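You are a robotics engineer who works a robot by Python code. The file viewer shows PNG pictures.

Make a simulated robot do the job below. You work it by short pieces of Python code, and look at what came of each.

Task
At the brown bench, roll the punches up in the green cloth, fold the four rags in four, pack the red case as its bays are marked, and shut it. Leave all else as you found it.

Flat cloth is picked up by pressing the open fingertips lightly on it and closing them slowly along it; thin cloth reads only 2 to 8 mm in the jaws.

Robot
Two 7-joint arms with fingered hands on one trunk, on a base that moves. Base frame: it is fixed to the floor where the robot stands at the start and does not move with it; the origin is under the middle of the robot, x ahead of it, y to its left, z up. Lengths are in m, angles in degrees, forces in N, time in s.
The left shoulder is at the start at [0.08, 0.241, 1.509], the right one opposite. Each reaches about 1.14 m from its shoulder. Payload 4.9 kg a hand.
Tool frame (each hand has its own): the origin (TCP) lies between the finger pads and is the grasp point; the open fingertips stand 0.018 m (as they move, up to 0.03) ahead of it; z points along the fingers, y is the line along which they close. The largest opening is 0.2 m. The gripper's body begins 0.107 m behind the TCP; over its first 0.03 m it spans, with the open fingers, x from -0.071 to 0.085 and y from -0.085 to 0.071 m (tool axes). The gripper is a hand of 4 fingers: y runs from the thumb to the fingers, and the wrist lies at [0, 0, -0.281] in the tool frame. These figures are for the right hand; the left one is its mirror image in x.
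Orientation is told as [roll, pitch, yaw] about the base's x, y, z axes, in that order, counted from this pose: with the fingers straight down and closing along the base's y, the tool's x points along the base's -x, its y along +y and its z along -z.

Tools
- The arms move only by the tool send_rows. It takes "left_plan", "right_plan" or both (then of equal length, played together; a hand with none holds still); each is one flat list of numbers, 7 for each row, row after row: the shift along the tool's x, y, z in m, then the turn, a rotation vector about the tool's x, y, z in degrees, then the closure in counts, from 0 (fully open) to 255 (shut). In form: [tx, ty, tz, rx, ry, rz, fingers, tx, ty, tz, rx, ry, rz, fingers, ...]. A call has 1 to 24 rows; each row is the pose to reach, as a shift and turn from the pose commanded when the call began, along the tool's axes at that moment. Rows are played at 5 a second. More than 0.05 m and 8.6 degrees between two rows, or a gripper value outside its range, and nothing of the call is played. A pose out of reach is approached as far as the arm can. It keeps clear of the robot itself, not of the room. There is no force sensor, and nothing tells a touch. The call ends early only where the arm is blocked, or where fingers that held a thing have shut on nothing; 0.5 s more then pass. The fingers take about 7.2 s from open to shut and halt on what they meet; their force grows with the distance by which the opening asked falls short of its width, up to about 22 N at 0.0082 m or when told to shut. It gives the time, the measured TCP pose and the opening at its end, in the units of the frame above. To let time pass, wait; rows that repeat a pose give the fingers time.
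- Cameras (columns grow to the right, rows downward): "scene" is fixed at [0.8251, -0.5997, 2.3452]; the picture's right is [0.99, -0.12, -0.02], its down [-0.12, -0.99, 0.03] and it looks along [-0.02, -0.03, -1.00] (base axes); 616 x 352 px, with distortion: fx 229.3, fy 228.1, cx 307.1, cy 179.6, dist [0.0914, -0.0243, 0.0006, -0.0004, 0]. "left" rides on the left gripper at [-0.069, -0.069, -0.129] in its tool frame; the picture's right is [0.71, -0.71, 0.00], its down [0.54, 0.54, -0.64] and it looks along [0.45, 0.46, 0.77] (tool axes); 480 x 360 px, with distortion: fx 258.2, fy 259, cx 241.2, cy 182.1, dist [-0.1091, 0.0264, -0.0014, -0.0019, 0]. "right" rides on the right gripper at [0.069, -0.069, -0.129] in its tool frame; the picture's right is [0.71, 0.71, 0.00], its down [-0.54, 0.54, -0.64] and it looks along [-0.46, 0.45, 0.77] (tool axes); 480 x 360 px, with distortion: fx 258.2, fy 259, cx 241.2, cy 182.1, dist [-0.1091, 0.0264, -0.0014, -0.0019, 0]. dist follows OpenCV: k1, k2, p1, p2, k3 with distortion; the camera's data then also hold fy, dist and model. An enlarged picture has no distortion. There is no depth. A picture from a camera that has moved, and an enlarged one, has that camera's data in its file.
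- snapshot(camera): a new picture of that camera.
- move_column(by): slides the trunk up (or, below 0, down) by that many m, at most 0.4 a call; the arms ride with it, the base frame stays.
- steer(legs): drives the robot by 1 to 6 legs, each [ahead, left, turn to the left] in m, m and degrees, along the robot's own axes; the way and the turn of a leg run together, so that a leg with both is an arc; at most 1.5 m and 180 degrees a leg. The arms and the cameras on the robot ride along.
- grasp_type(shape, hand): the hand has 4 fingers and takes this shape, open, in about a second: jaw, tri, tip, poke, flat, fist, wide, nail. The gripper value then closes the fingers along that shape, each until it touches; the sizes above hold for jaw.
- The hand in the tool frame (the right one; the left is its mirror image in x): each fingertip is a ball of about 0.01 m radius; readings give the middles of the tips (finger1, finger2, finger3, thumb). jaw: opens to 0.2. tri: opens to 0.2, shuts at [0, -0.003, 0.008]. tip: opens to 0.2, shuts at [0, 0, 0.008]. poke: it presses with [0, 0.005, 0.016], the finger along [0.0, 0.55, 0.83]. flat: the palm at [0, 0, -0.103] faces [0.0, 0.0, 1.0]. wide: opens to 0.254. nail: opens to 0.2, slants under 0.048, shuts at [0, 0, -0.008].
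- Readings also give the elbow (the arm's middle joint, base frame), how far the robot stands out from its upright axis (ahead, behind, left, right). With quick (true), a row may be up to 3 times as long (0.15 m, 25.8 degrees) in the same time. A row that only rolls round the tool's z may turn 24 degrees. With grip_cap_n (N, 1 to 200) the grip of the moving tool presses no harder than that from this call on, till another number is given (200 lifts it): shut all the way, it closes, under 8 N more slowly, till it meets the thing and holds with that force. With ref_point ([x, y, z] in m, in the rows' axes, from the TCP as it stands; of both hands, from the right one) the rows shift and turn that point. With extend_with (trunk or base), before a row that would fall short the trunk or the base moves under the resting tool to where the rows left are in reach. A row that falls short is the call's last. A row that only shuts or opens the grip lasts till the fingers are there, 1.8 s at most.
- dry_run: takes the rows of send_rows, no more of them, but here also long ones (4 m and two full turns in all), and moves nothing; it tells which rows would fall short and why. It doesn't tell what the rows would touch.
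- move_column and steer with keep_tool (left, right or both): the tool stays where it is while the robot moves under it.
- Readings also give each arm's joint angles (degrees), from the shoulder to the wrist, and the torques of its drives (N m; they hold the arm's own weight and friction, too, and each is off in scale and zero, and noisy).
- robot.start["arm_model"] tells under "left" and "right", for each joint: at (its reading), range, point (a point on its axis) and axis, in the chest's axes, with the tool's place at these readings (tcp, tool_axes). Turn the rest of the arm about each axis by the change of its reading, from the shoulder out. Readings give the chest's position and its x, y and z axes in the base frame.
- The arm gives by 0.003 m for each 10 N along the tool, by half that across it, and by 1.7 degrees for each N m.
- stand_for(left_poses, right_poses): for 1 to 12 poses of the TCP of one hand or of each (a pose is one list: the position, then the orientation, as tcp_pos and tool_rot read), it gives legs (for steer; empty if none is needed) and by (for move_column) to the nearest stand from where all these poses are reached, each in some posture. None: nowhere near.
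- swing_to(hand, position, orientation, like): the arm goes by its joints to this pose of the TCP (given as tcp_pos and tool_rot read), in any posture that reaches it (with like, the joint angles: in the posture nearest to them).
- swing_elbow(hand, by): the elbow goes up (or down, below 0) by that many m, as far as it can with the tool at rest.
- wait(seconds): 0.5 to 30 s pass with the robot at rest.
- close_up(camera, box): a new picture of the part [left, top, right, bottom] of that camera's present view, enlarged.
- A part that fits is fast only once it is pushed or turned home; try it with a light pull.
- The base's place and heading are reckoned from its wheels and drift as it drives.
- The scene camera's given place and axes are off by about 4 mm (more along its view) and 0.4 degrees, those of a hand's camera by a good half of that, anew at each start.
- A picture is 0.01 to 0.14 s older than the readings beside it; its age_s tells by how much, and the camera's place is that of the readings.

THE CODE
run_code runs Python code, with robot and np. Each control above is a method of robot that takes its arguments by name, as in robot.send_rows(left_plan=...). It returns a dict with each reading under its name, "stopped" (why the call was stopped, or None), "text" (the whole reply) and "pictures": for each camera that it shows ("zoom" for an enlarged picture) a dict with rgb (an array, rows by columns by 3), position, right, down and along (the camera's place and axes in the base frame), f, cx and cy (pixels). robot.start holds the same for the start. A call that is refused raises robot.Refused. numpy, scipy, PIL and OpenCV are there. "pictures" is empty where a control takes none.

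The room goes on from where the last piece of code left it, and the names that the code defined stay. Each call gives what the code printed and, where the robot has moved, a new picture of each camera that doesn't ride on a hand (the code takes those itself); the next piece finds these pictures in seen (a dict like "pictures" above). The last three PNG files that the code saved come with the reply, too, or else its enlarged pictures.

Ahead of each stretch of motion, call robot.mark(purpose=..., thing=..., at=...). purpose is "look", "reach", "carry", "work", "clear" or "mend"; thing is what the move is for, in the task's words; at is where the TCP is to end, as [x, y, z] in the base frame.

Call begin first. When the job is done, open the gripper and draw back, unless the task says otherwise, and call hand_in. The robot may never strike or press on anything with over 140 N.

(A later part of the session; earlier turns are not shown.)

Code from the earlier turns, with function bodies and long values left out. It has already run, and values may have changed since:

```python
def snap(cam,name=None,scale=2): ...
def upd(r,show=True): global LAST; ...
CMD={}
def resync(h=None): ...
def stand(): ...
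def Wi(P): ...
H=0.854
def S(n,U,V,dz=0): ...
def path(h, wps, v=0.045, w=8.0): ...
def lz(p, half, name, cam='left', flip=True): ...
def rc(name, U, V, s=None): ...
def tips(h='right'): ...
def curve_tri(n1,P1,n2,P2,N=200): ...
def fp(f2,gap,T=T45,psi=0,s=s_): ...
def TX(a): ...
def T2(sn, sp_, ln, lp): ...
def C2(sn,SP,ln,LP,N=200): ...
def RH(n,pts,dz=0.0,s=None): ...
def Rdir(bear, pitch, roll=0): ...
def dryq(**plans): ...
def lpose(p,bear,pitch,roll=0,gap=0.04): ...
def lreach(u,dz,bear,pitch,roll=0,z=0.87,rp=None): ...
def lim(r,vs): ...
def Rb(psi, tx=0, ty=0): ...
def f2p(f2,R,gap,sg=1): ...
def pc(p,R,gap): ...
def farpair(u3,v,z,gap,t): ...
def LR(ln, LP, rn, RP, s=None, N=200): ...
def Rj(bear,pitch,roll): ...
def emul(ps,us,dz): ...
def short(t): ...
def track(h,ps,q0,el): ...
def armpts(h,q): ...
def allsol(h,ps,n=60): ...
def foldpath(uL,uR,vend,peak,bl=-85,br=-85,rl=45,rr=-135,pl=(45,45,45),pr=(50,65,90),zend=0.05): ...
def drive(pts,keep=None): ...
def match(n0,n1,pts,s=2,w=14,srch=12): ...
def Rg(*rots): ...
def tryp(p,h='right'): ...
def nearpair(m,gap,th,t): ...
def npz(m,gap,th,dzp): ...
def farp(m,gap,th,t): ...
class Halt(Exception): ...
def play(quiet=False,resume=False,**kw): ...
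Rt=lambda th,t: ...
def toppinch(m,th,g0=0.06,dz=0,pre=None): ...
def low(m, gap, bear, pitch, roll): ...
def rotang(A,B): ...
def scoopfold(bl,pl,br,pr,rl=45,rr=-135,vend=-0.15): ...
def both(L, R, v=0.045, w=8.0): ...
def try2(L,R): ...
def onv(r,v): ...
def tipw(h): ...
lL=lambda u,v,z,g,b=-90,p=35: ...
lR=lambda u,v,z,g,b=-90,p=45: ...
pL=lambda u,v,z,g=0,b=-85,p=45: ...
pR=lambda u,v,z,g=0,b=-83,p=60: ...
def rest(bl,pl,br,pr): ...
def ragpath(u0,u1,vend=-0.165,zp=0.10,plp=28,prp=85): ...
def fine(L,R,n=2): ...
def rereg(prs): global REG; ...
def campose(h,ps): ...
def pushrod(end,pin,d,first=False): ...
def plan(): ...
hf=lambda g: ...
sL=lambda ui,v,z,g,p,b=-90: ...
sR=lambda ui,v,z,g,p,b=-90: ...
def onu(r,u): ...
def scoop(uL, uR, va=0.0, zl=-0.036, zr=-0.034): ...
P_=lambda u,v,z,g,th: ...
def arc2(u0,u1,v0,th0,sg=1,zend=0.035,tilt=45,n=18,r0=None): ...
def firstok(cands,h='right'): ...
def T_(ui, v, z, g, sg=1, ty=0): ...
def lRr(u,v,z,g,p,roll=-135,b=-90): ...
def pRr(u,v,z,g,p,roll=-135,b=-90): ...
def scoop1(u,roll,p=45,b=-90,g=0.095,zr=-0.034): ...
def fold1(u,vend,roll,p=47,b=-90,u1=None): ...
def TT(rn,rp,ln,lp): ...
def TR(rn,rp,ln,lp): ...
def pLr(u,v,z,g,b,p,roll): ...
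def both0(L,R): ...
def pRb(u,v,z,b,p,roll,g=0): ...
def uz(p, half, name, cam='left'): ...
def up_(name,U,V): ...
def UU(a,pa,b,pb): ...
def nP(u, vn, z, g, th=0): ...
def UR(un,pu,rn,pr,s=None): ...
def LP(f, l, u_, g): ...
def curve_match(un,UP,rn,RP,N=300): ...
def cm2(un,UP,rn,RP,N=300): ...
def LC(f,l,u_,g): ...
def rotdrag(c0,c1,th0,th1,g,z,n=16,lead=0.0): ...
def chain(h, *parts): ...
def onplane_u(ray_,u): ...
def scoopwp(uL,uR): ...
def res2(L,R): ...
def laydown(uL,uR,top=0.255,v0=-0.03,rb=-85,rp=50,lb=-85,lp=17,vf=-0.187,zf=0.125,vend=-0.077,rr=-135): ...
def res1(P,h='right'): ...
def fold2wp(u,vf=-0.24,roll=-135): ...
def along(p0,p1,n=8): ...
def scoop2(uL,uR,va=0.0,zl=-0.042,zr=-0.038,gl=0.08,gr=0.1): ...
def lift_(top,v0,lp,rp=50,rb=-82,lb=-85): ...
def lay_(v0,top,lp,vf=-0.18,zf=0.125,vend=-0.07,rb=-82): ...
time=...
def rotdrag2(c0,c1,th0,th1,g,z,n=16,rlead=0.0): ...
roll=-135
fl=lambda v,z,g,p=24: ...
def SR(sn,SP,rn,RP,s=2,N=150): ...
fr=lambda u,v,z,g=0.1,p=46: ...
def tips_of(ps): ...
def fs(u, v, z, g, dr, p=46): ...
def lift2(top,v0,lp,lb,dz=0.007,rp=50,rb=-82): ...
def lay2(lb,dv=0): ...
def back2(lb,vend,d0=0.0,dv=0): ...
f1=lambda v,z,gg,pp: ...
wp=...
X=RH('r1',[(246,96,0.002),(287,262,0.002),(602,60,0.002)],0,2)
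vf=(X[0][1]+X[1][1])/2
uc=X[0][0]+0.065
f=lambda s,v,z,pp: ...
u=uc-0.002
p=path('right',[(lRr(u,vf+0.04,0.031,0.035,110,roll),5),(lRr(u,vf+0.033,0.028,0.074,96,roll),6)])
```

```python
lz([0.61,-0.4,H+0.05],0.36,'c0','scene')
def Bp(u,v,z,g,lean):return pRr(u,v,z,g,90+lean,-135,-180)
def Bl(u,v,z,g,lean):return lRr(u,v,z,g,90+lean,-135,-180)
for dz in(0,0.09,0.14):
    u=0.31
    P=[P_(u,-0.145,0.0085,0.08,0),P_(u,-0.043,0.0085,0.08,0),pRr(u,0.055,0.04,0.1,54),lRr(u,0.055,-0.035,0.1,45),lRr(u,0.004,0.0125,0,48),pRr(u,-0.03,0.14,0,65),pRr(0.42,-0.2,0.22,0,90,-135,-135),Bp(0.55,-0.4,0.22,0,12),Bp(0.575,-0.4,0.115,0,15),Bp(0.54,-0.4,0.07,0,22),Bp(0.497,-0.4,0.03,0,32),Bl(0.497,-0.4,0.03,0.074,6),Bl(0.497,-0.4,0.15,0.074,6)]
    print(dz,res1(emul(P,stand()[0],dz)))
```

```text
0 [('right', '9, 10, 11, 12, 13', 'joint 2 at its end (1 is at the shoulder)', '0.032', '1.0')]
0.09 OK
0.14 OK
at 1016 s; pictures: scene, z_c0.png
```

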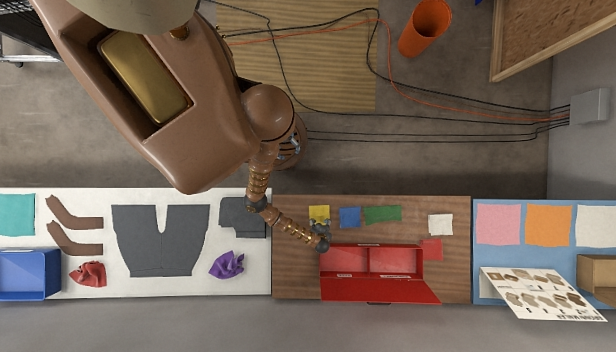

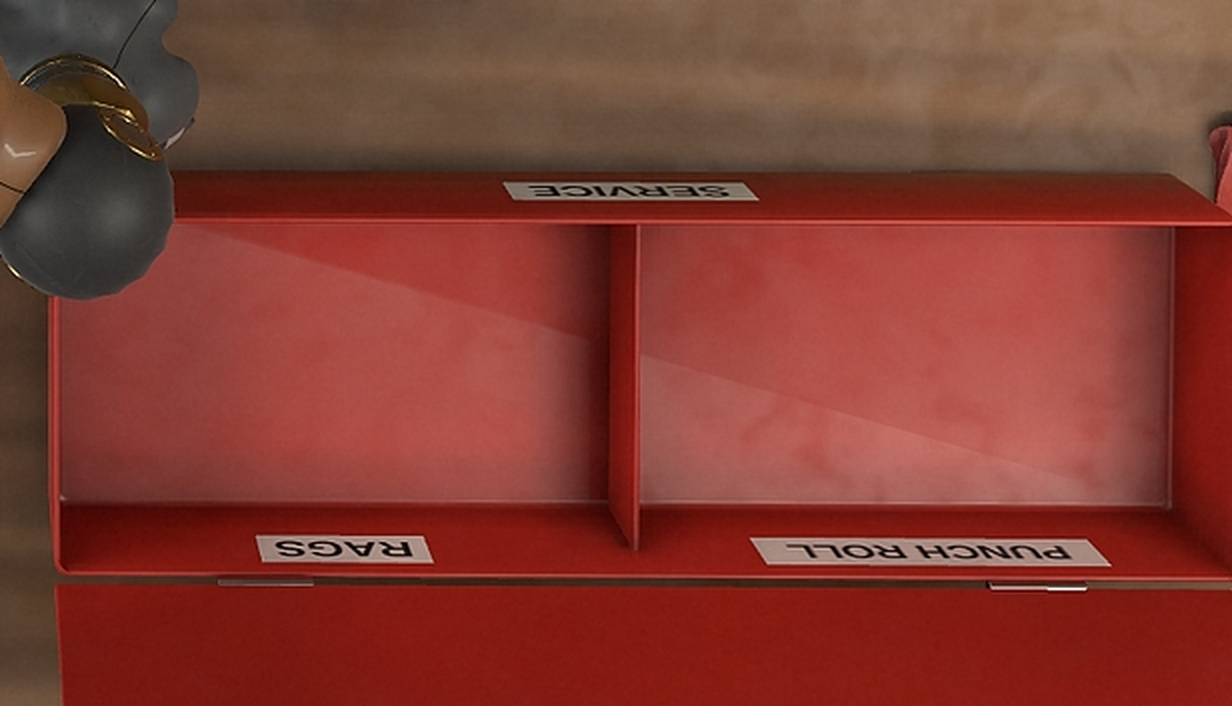

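```python
for q,dz in [((62,500),0.003),((609,502),0.003),((1170,507),0.003),((300,172),0),((1100,174),0),((300,220),0.09),((1100,223),0.09),((300,574),0.09),((1100,579),0.09),((57,400),0.09),((636,548),0.055),((636,548),0.06),((636,548),0.065)]:print(q,dz,S('c0',*q,dz).round(4))
```

```text
(62, 500) 0.003 [ 0.3104 -0.498   0.857 ]
(609, 502) 0.003 [ 0.6113 -0.4966  0.857 ]
(1170, 507) 0.003 [ 0.918  -0.4968  0.857 ]
(300, 172) 0 [ 0.4408 -0.3151  0.854 ]
(1100, 174) 0 [ 0.8782 -0.3134  0.854 ]
(300, 220) 0.09 [ 0.4294 -0.3123  0.944 ]
(1100, 223) 0.09 [ 0.8406 -0.3112  0.944 ]
(300, 574) 0.09 [ 0.4305 -0.4983  0.944 ]
(1100, 579) 0.09 [ 0.8435 -0.4972  0.944 ]
(57, 400) 0.09 [ 0.304  -0.4077  0.944 ]
(636, 548) 0.055 [ 0.6132 -0.4988  0.909 ]
(636, 548) 0.06 [ 0.6119 -0.4965  0.914 ]
(636, 548) 0.065 [ 0.6106 -0.4943  0.919 ]
at 1016 s; pictures: none, as the robot has not moved
```

```python
robot.mark(purpose='reach',thing='yellow rag',at=list(P_(0.306,-0.145,0.0085,0.08,0)[0]))
r=upd(robot.move_column(by=-0.09,keep_tool='right'));print(r['stopped']);g0=CMD['right'][2];resync();print(Wi(CMD['right'][0]),Wi(CMD['left'][0]),CMD['right'][2],g0)
g=0.078;z=0.009
p=path('right',[(P_(0.306,-0.145,0.028,g,1),2),(P_(0.306,-0.144,0.016,g,1),1),(P_(0.306,-0.144,z,g,1),2)])
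p2=rotdrag2((0.306,-0.144),(0.312,-0.043),1,-1,g,z,6)
if tryp(p+p2):
    play(right=p,grip_cap_n=12);print(tipw('right'))
    robot.mark(purpose='carry',thing='yellow rag',at=list(p2[-1][0]));play(right=p2)
    uz([0.31,-0.03,H],0.14,'l1');snap('right','r1')
```

```text
None
[ 0.3058 -0.2021  0.8879] [0.1131 0.2804 0.9604] 160.65000000000003 160.65000000000003
right t 1019.7 tcp [ 0.3063 -0.1442  0.8728] err [ 0.3 -0.2  1.8] gap 0.078 q [-12.3, -48.1, 74.8, 102.6, 45.8, -87.0, -67.8]
[[ 0.2713 -0.1104  0.0103]
 [ 0.3405 -0.1094  0.0107]
 [ 0.3417 -0.1783  0.0108]
 [ 0.2725 -0.1787  0.0105]]
right t 1021.3 tcp [ 0.3131 -0.0438  0.8728] err [ 1.  -0.9  1.8] gap 0.0783 q [-4.8, -44.9, 64.1, 114.8, 39.0, -90.5, -57.7]
at 1022 s; pictures: scene, z_l1.png, s_r1.png
```

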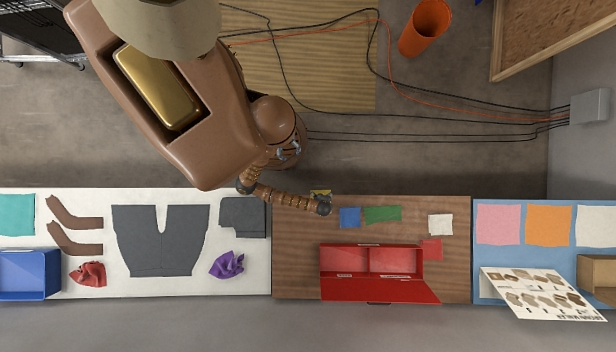

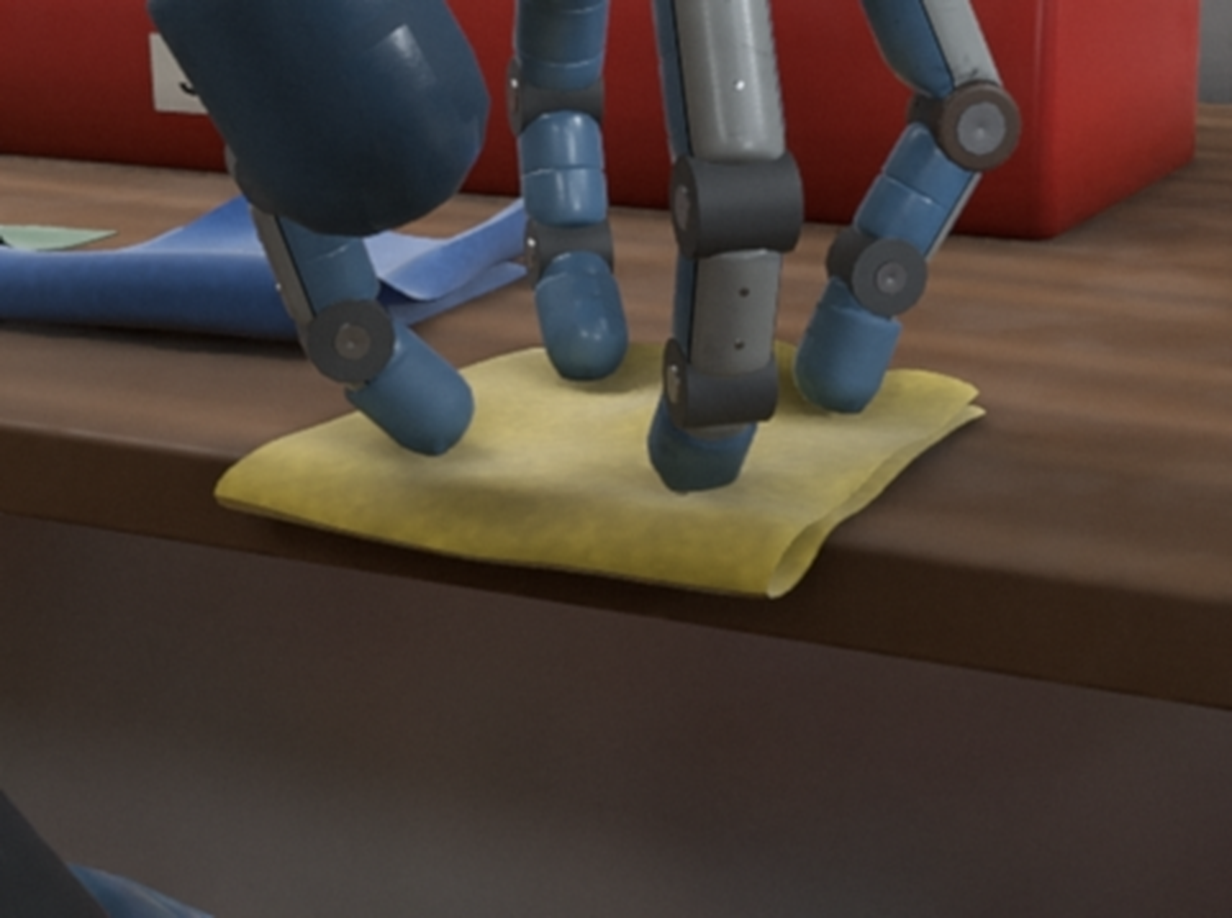

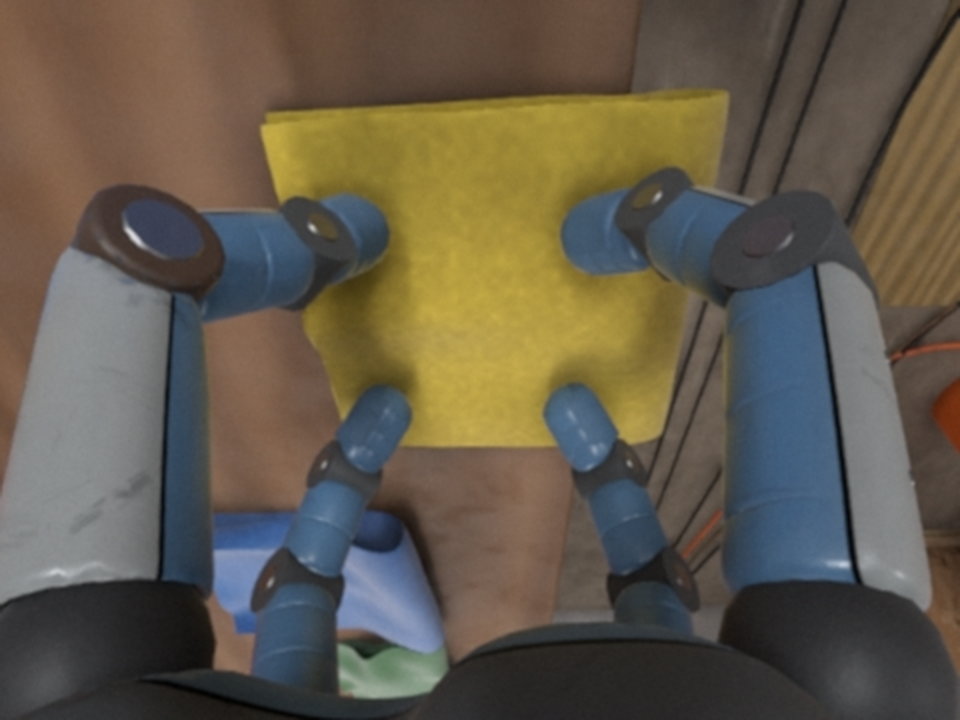

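```python
X=UR('l1',(775,598),'r1',(728,92),2)
def scoopq(u,zr=-0.03,g=0.086,vend=0.004):
    f1=lambda v,z,gg,pp:lRr(u,v,z,gg,pp,-135)
    return [pRr(u,0.015,0.06,g,70),f1(0.066,0.0,g,50),(f1(0.052,zr,g,45),2),(f1(0.012,zr,g,45),2),(f1(0.012,-0.004,0.064,46),4),(f1(0.0105,0.008,0.038,46),5),(f1(vend,0.0135,0,48),8)]
u=0.311
p=path('right',[(P_(0.312,-0.041,0.04,0.08,0),2)]+scoopq(u))
if tryp(p):
    robot.mark(purpose='reach',thing='yellow rag',at=list(p[-1][0]));play(right=p,grip_cap_n=12,resume=True)
    snap('right','r1');lz([0.3,-0.1,H],0.3,'w0','scene');print(tipw('right'))
```

```text
[ 0.2439  0.0271 -0.0068] 0.001
right t 1028.7 tcp [0.312  0.0049 0.8774] err [ 1.   0.4 -0.5] gap 0.0 q [-7.0, -45.9, 32.2, 124.0, -17.3, -96.3, -28.1]
[[ 0.3026  0.0074  0.0067]
 [ 0.3213  0.0058  0.0077]
 [ 0.3182 -0.0106  0.02  ]
 [ 0.3036 -0.0087  0.0215]]
at 1029 s; pictures: scene, s_r1.png, z_w0.png
```

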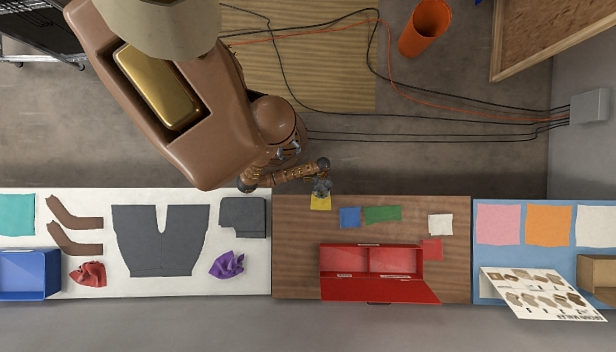

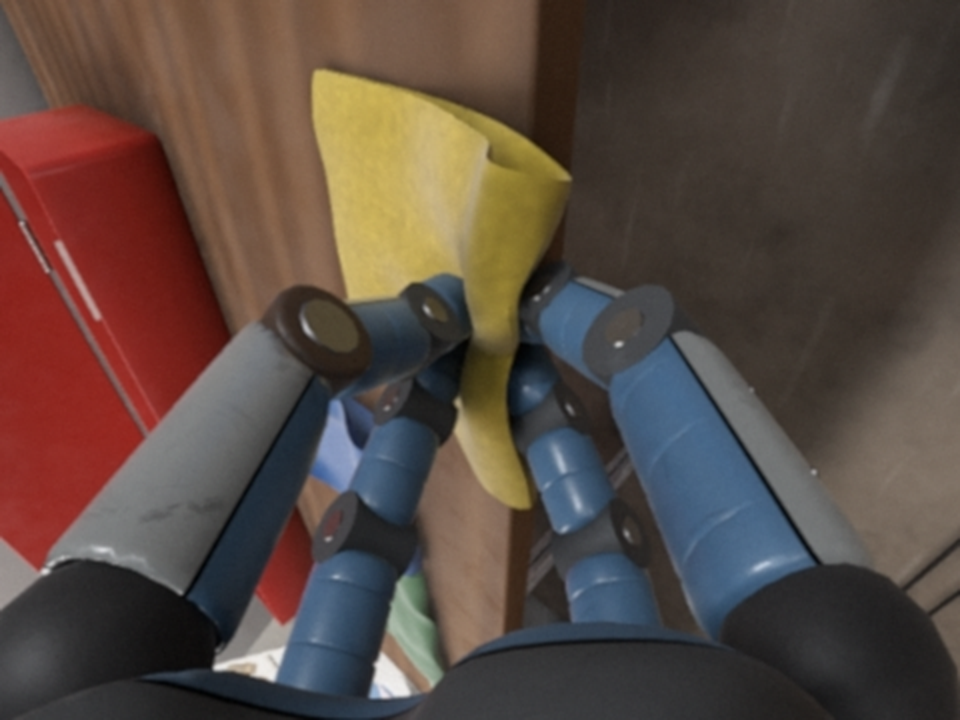

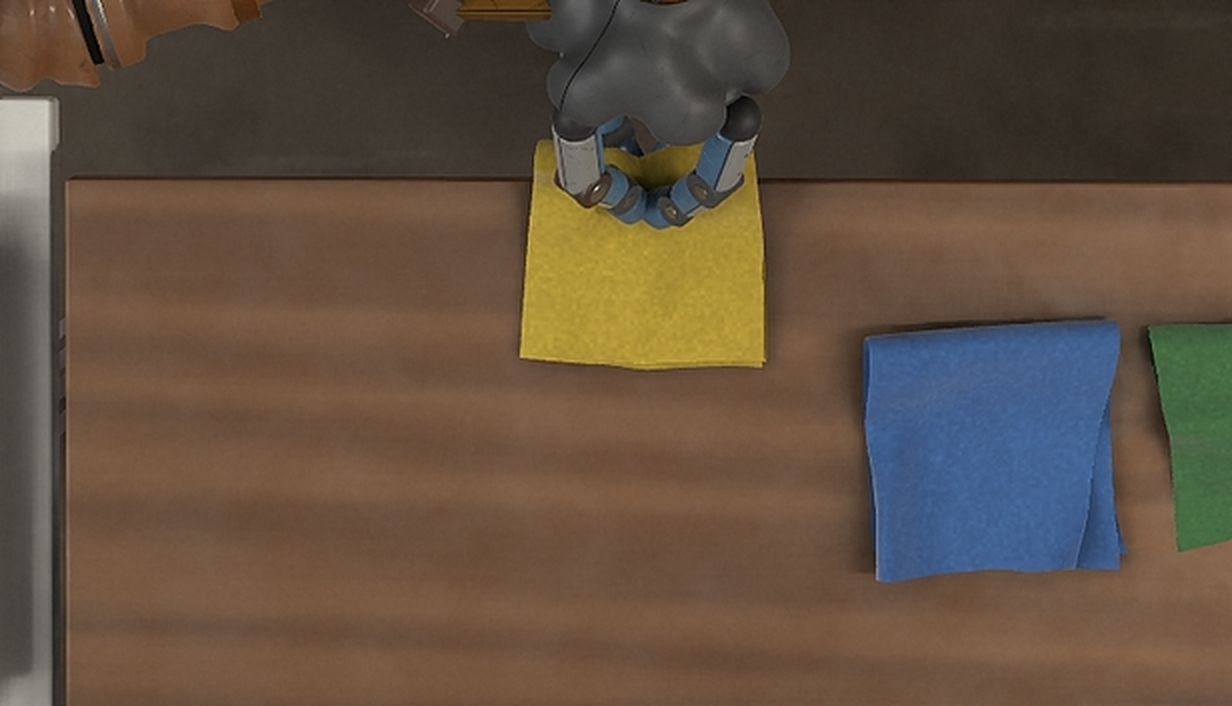

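```python
p=path('right',[(pRr(0.311,-0.008,0.07,0,58),2),(pRr(0.32,-0.04,0.145,0,72),3),(pRr(0.42,-0.2,0.225,0,88,-135,-135),7),(Bp(0.52,-0.385,0.225,0,8),6),(Bp(0.555,-0.404,0.16,0,14),4)])
if tryp(p):
    robot.mark(purpose='carry',thing='yellow rag',at=list(Bp(0.497,-0.404,0.03,0,30)[0]));play(right=p,resume=True)
    time.sleep(1.0);snap('right','r1');lz([0.5,-0.38,H+0.05],0.25,'w0','scene');uz([0.55,-0.4,H+0.13],0.15,'l1')
```

```text
right t 1034.2 tcp [ 0.553  -0.4051  1.0211] err [-0.2 -1.  -0.7] gap 0.0 q [-62.6, -61.8, 124.7, 44.9, 56.5, -81.3, -1.4]
at 1035 s; pictures: scene, s_r1.png, z_w0.png, z_l1.png
```

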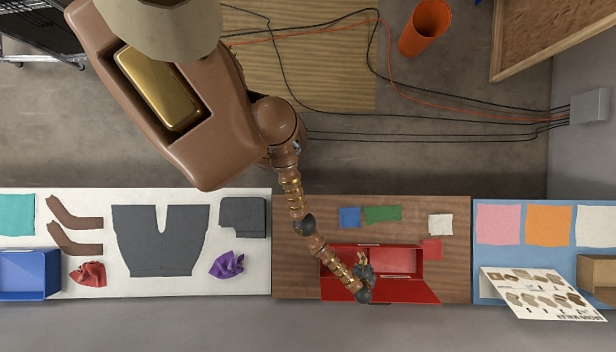

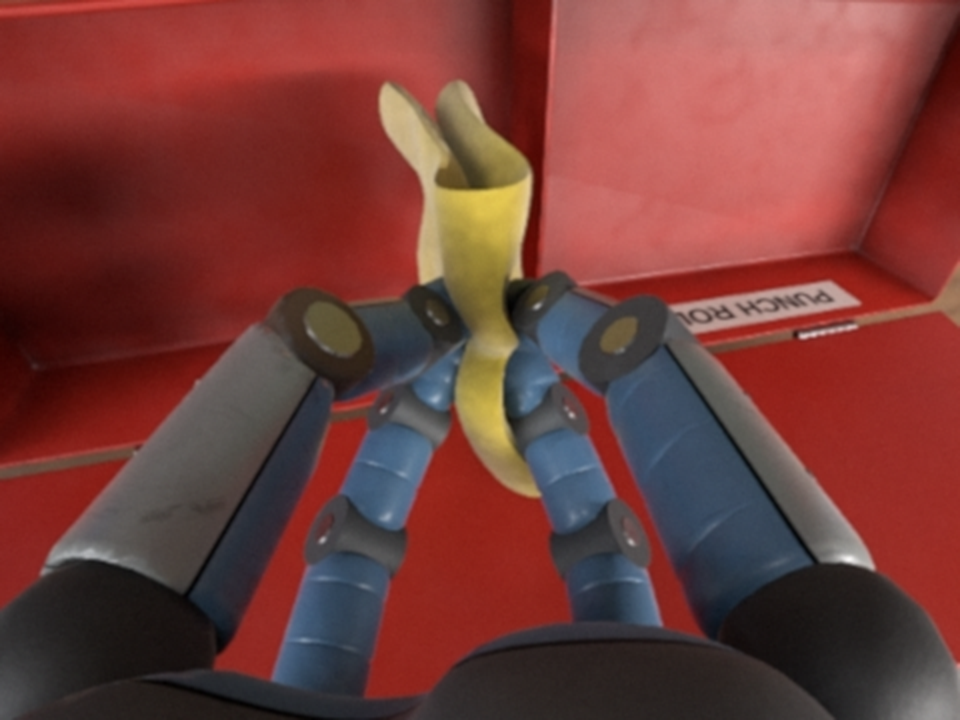

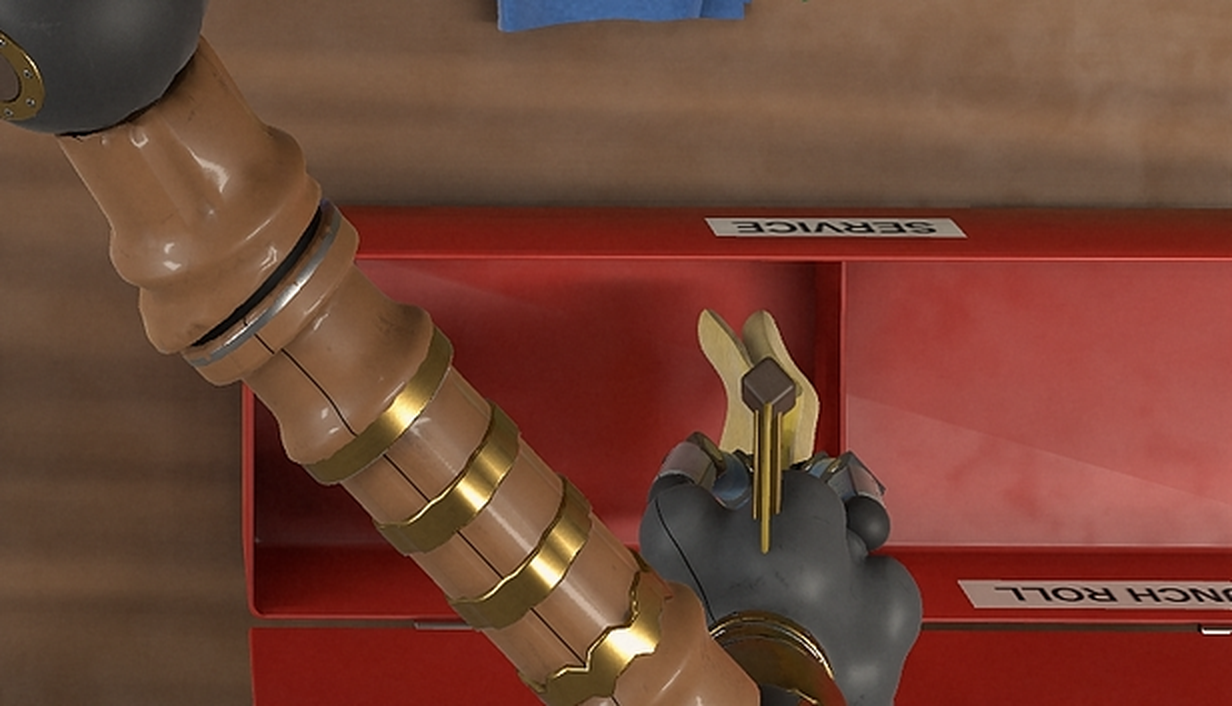

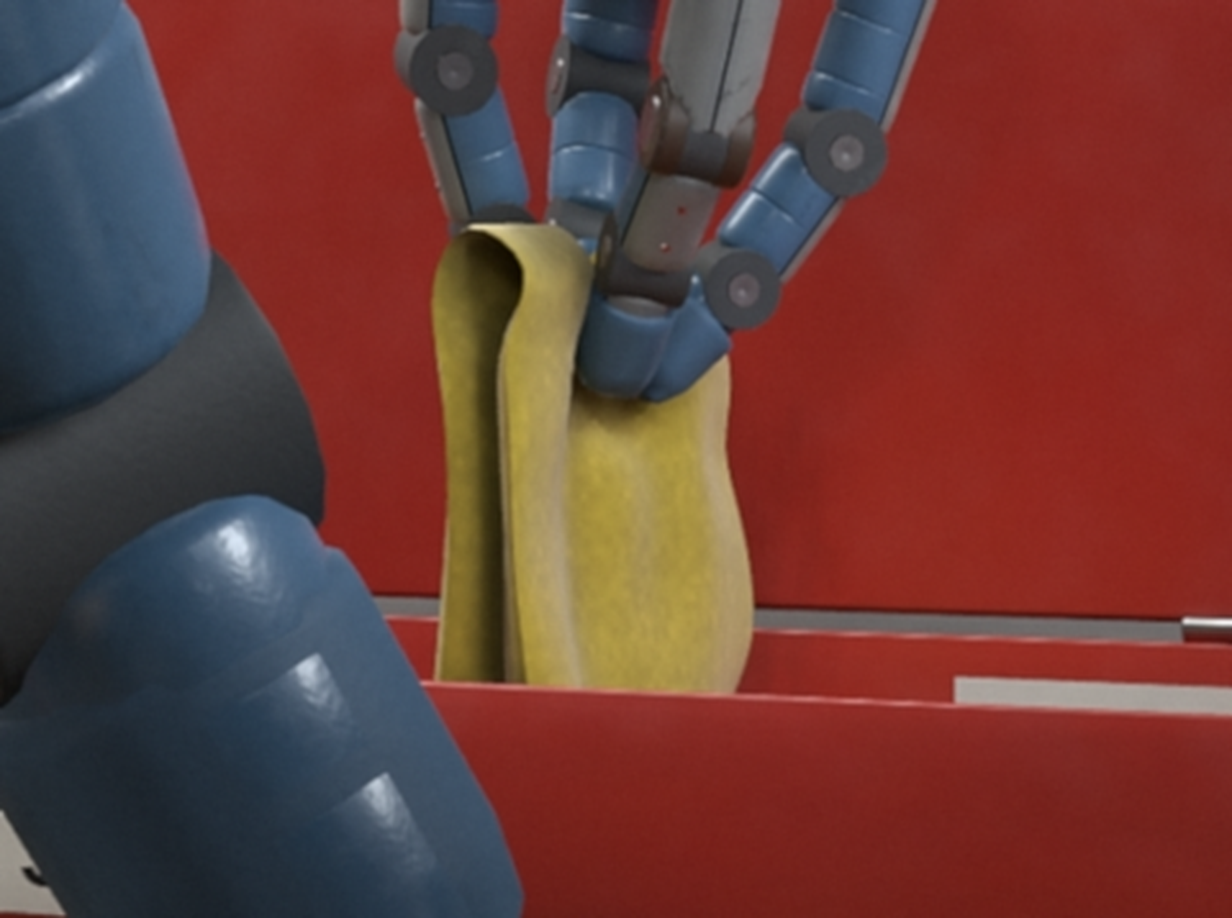

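```python
vb=-0.404
p=path('right',[(Bp(0.574,vb,0.12,0,20),3),(Bp(0.56,vb,0.099,0,25),2),(Bp(0.532,vb,0.083,0,30),2)])
if tryp(p):
    play(right=p,resume=True);snap('right','r1');lz([0.5,-0.38,H+0.05],0.25,'w0','scene')
```

```text
right t 1037.0 tcp [ 0.5279 -0.4048  0.9434] err [-0.2 -0.7 -0.5] gap 0.0 q [-54.8, -52.7, 125.5, 46.1, 66.2, -67.6, -14.1]
at 1037 s; pictures: scene, s_r1.png, z_w0.png
```

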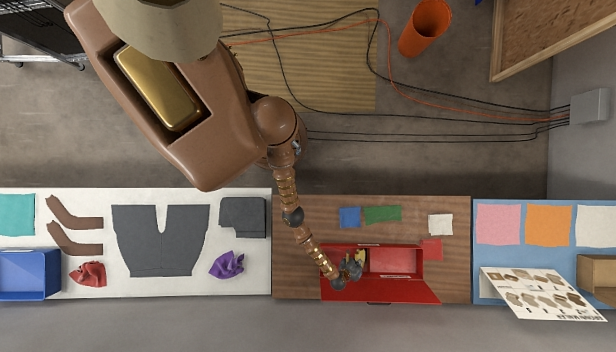

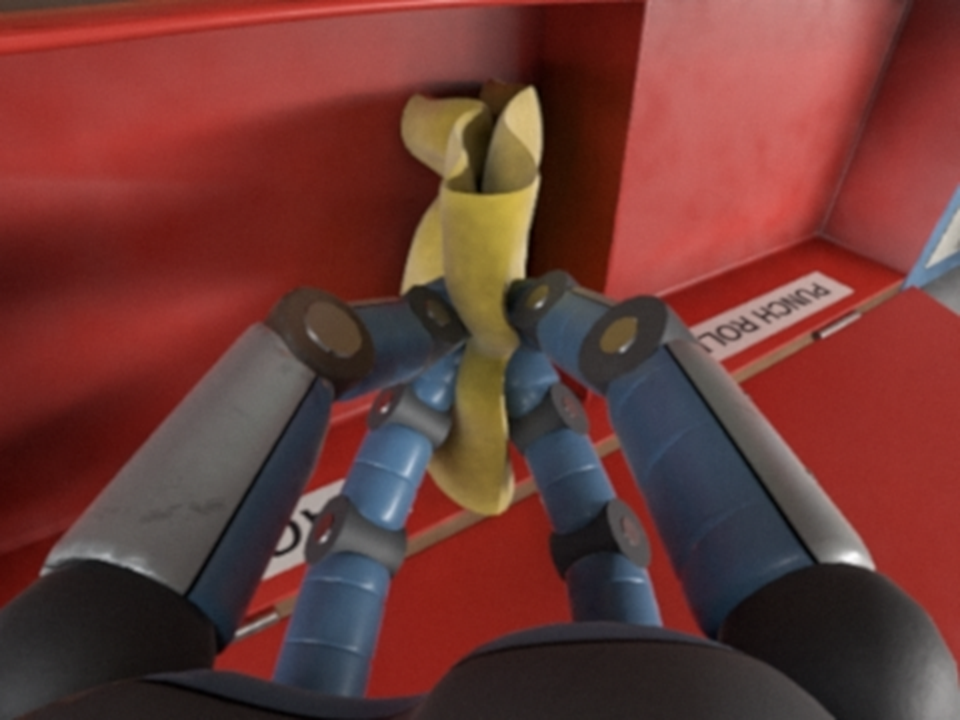

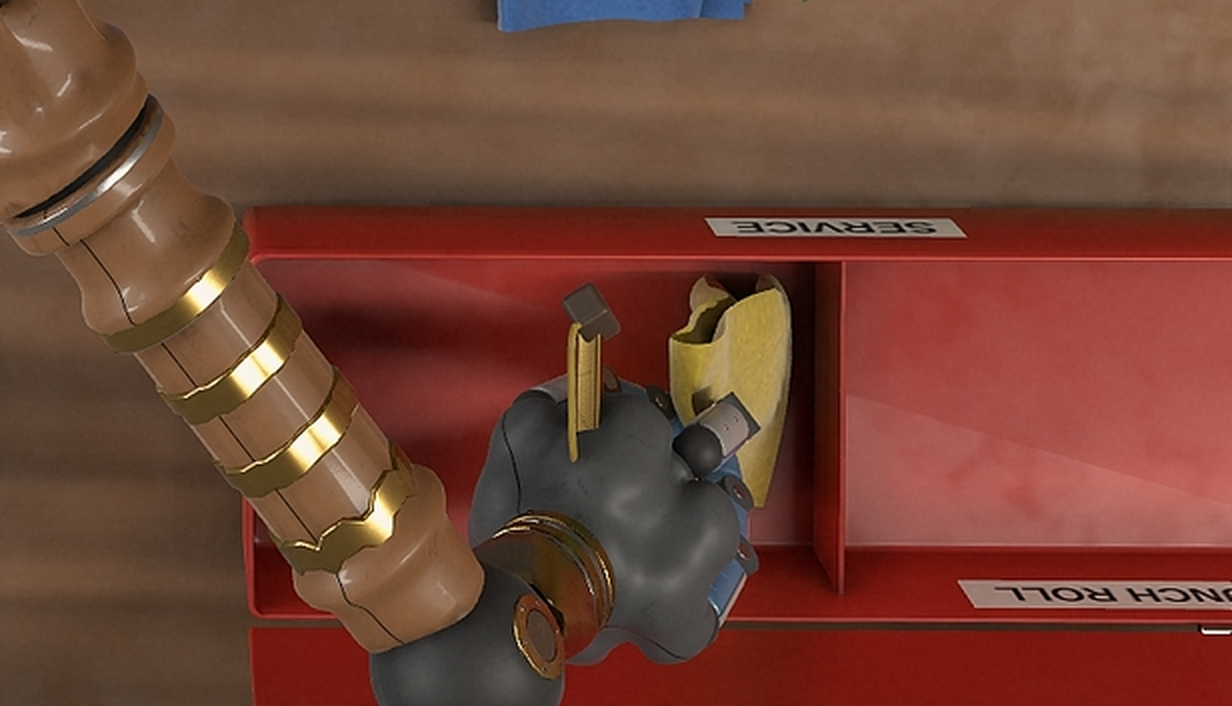

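```python
p=path('right',[(Bp(0.512,vb,0.094,0,30),2),(Bp(0.485,vb,0.092,0,30),2)])
if tryp(p):
    play(right=p,resume=True);snap('right','r1');lz([0.5,-0.38,H+0.05],0.25,'w0','scene')
```

```text
right t 1038.3 tcp [ 0.4803 -0.4047  0.9525] err [-0.7 -0.6 -0.4] gap 0.0 q [-48.1, -50.8, 124.0, 53.1, 65.4, -71.0, -13.8]
at 1038 s; pictures: scene, s_r1.png, z_w0.png
```

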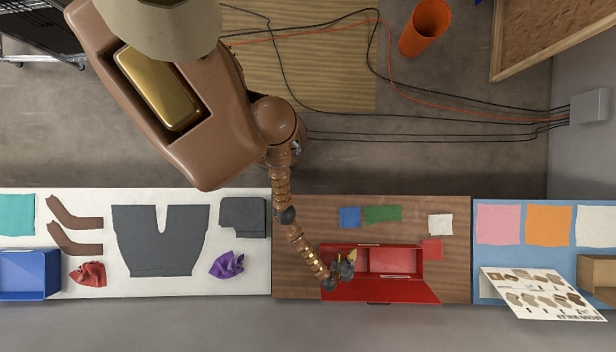

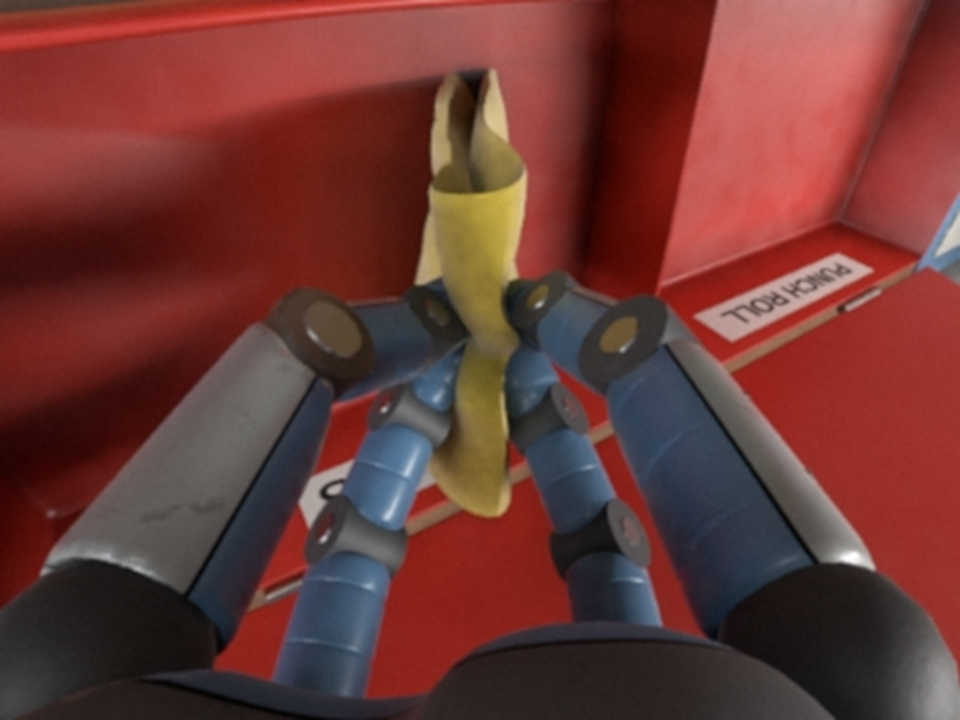

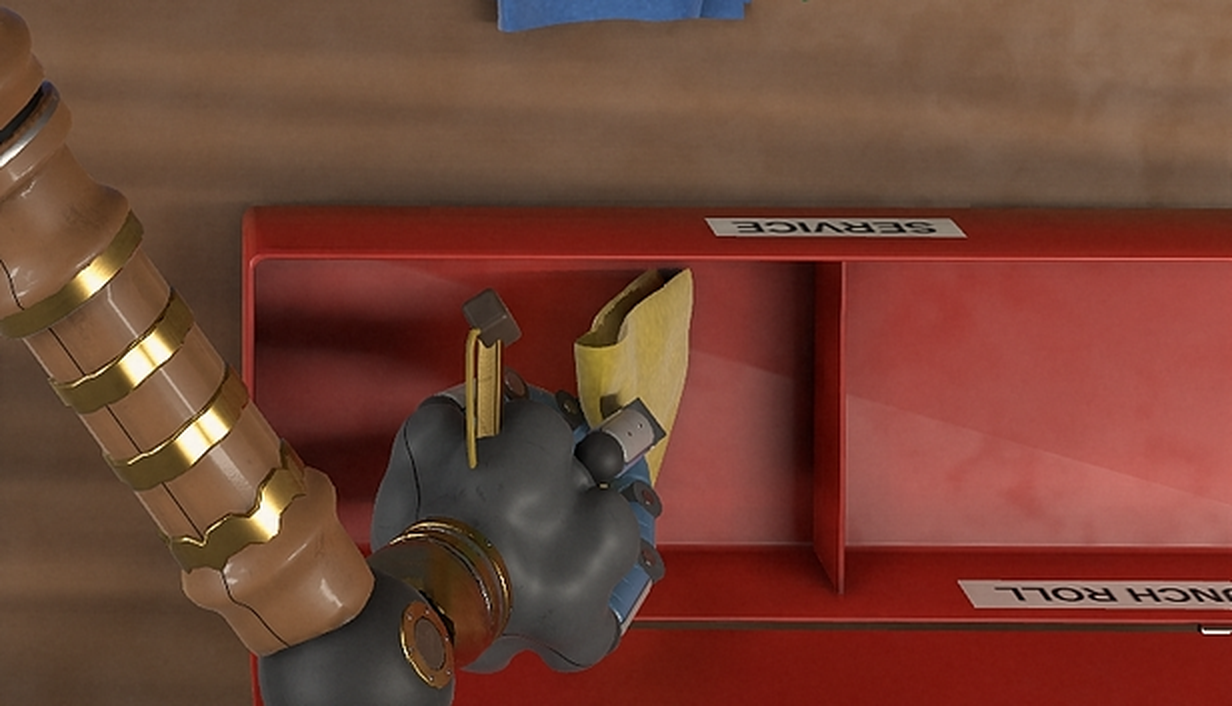

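```python
p=path('right',[(Bp(0.458,vb,0.068,0,28),2),(Bp(0.437,vb,0.031,0,23),3)])
if tryp(p):
    play(right=p,resume=True);snap('right','r1')
    p=path('right',[(Bl(0.441,vb,0.033,0.036,14),5),(Bl(0.437,vb,0.031,0.07,3),6)])
    robot.mark(purpose='clear',thing='yellow rag',at=list(p[-1][0]));play(right=p,resume=True)
    snap('right','r2');lz([0.5,-0.38,H+0.05],0.25,'w0','scene')
```

```text
right t 1040.0 tcp [ 0.4332 -0.4049  0.8919] err [-0.8 -0.8 -0.5] gap 0.0 q [-48.1, -50.8, 120.7, 47.0, 62.9, -69.6, -16.4]
right t 1042.7 tcp [ 0.4051 -0.4048  0.891 ] err [-0.2 -0.8 -0.3] gap 0.0702 q [-53.8, -56.6, 112.8, 42.9, 53.9, -77.3, -5.8]
at 1043 s; pictures: scene, s_r1.png, s_r2.png, z_w0.png
```

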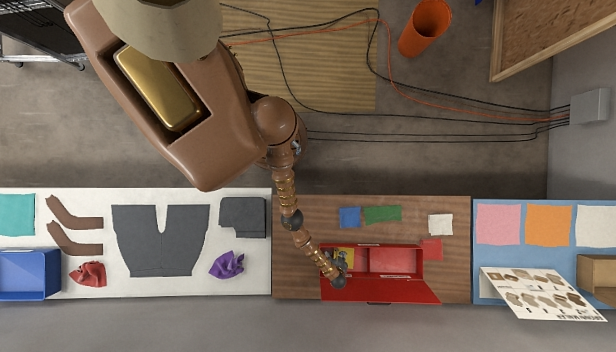

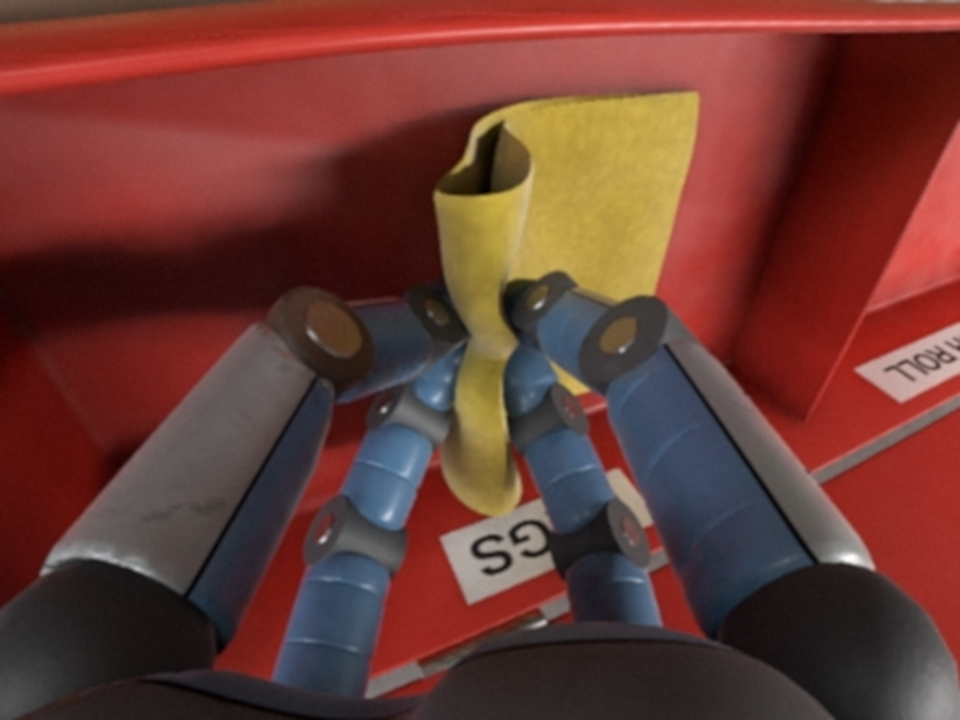

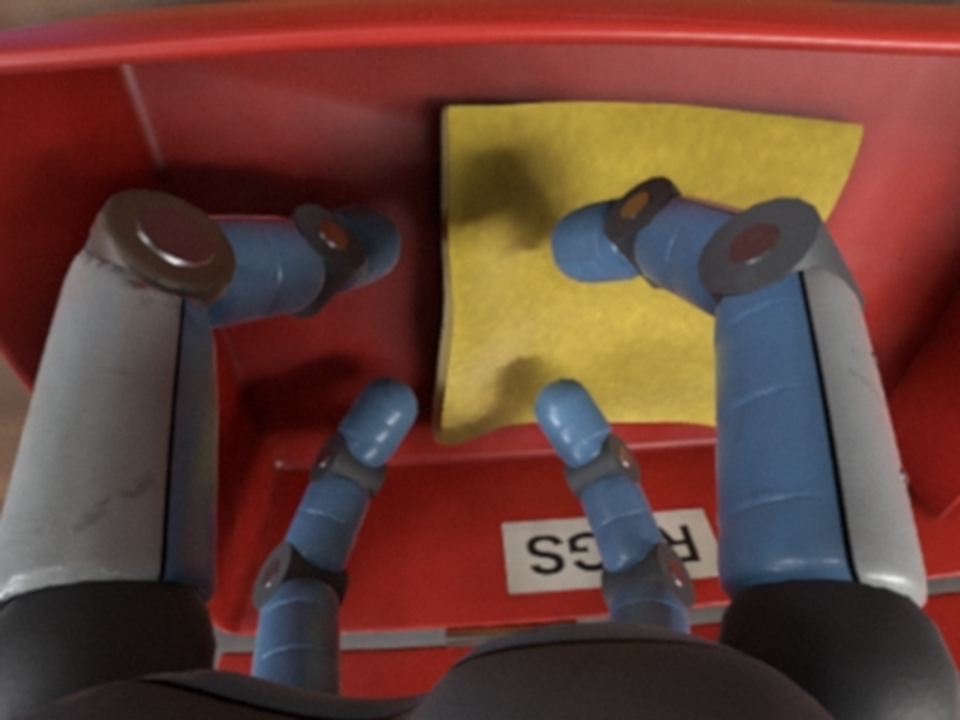

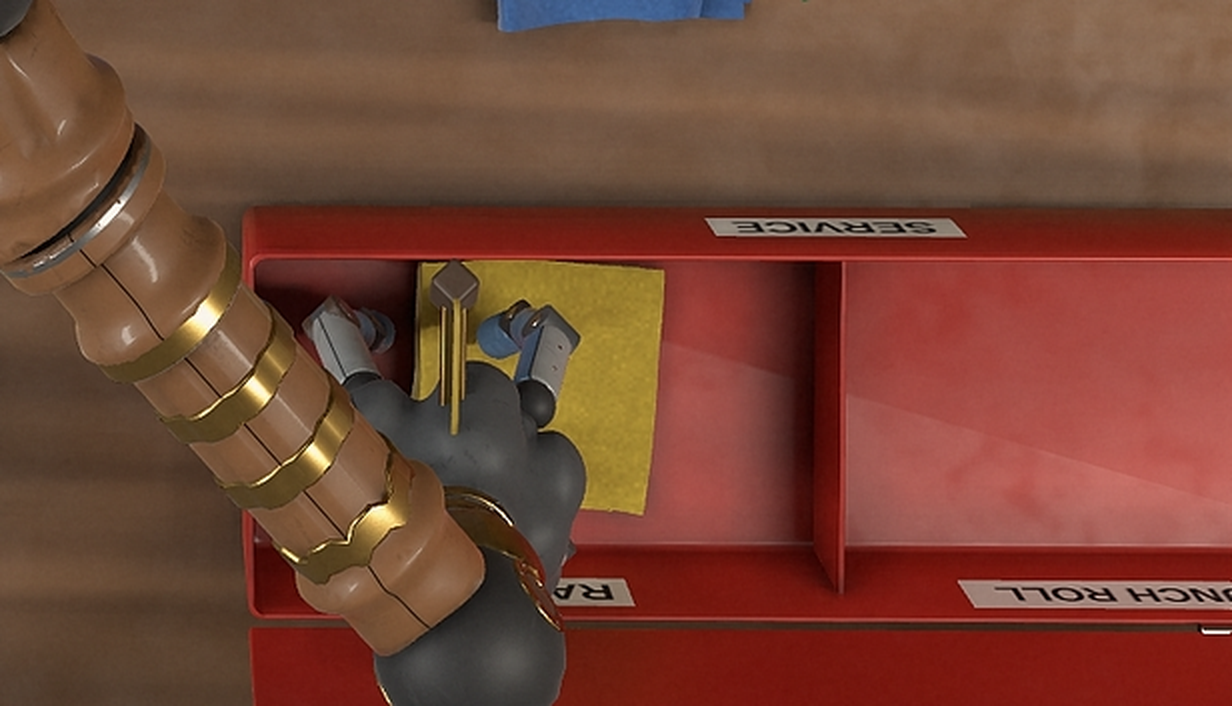

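```python
g=0.05
wp=[(Bp(0.44,-0.407,0.04,0.058,3),2),(Bp(0.472,-0.408,0.028,g,2),2),(Bp(0.472,-0.408,0.0175,g,1),1),(Bp(0.472,-0.408,0.0135,g,1),2)]
p=path('right',wp)
if tryp(p):
    robot.mark(purpose='carry',thing='yellow rag',at=list(Bp(0.4,-0.406,0.013,g,1)[0]));play(right=p,grip_cap_n=12);print(tipw('right'));snap('right','r1')
```

```text
['right hand would fall short: row 5, 6, 7 (row 5: the arm is stretched; short by 0.008 m and 1.0 degrees; the last pose is in reach with the trunk move'] right hand would fall short: row 5, 6, 7 (row 5: the arm is stretched; short by 0.008 m and 1.0 degrees; the last pose is in reach with the trunk moved by -0.05 m; with extend_with the robot looks for a place from which the rows are in reach)
at 1043 s; pictures: scene
```

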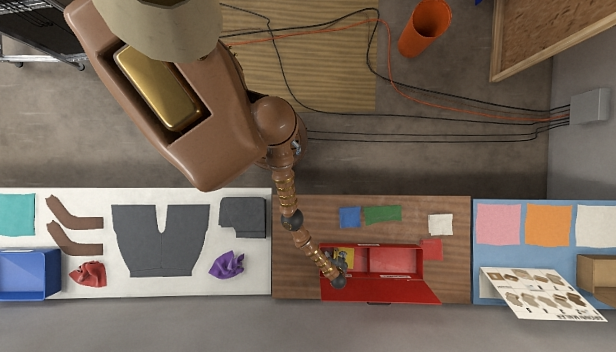

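```python
def Bu(u,v,z,g,lean):
    # u,z: middle of the pair on the -u side
    a=hf(g);l=np.radians(lean);return Bp(u+a*np.cos(l),v,z+a*np.sin(l),g,lean)
p=firstok([[(Bu(0.415,-0.406,0.036,0.058,ll-1),2),(Bu(0.446,-0.406,0.026,g,ll),2),(Bu(0.446,-0.406,0.0165,g,ll),1),(Bu(0.446,-0.406,0.0128,g,ll),2)] for ll in(5,7,9)])
robot.mark(purpose='carry',thing='yellow rag',at=list(Bp(0.4,-0.406,0.013,g,1)[0]));play(right=p,grip_cap_n=12);print(tipw('right'));snap('right','r1')
```

```text
cand 0 7
right t 1044.6 tcp [ 0.4706 -0.4083  0.8775] err [ 0.7 -2.4  0.6] gap 0.0441 q [-68.5, -61.3, 116.8, 20.8, 59.8, -69.3, -12.3]
[[ 0.4893 -0.3899  0.0194]
 [ 0.4889 -0.4271  0.019 ]
 [ 0.4521 -0.4254  0.0176]
 [ 0.4521 -0.3883  0.0162]]
at 1045 s; pictures: scene, s_r1.png
```

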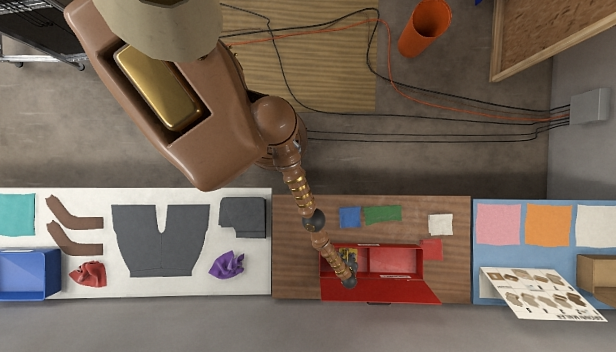

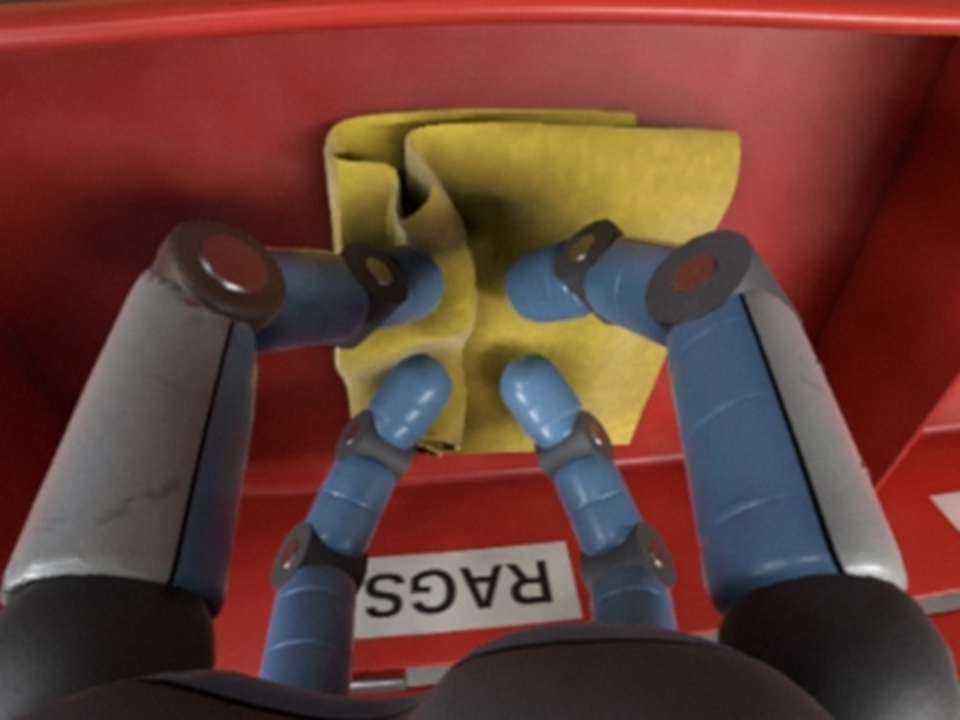

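```python
lz([0.46,-0.36,H+0.01],0.07,'r2','right',False);lz([0.5,-0.38,H+0.05],0.25,'w0','scene')
RH('r1',[(635,113,0.004),(740,135,0.01),(335,122,0.008),(410,130,0.012),(470,260,0.022),(325,155,0.015),(630,443,0.01),(440,455,0.012)],0,2)
```

```text
(635, 113, 0.004) [ 0.5165 -0.3461]
(740, 135, 0.01) [ 0.5464 -0.3502]
(335, 122, 0.008) [ 0.4346 -0.3456]
(410, 130, 0.012) [ 0.4542 -0.3474]
(470, 260, 0.022) [ 0.4684 -0.3806]
(325, 155, 0.015) [ 0.432  -0.3519]
(630, 443, 0.01) [ 0.5365 -0.4778]
(440, 455, 0.012) [ 0.4547 -0.4744]
at 1045 s; pictures: z_r2.png, z_w0.png
```

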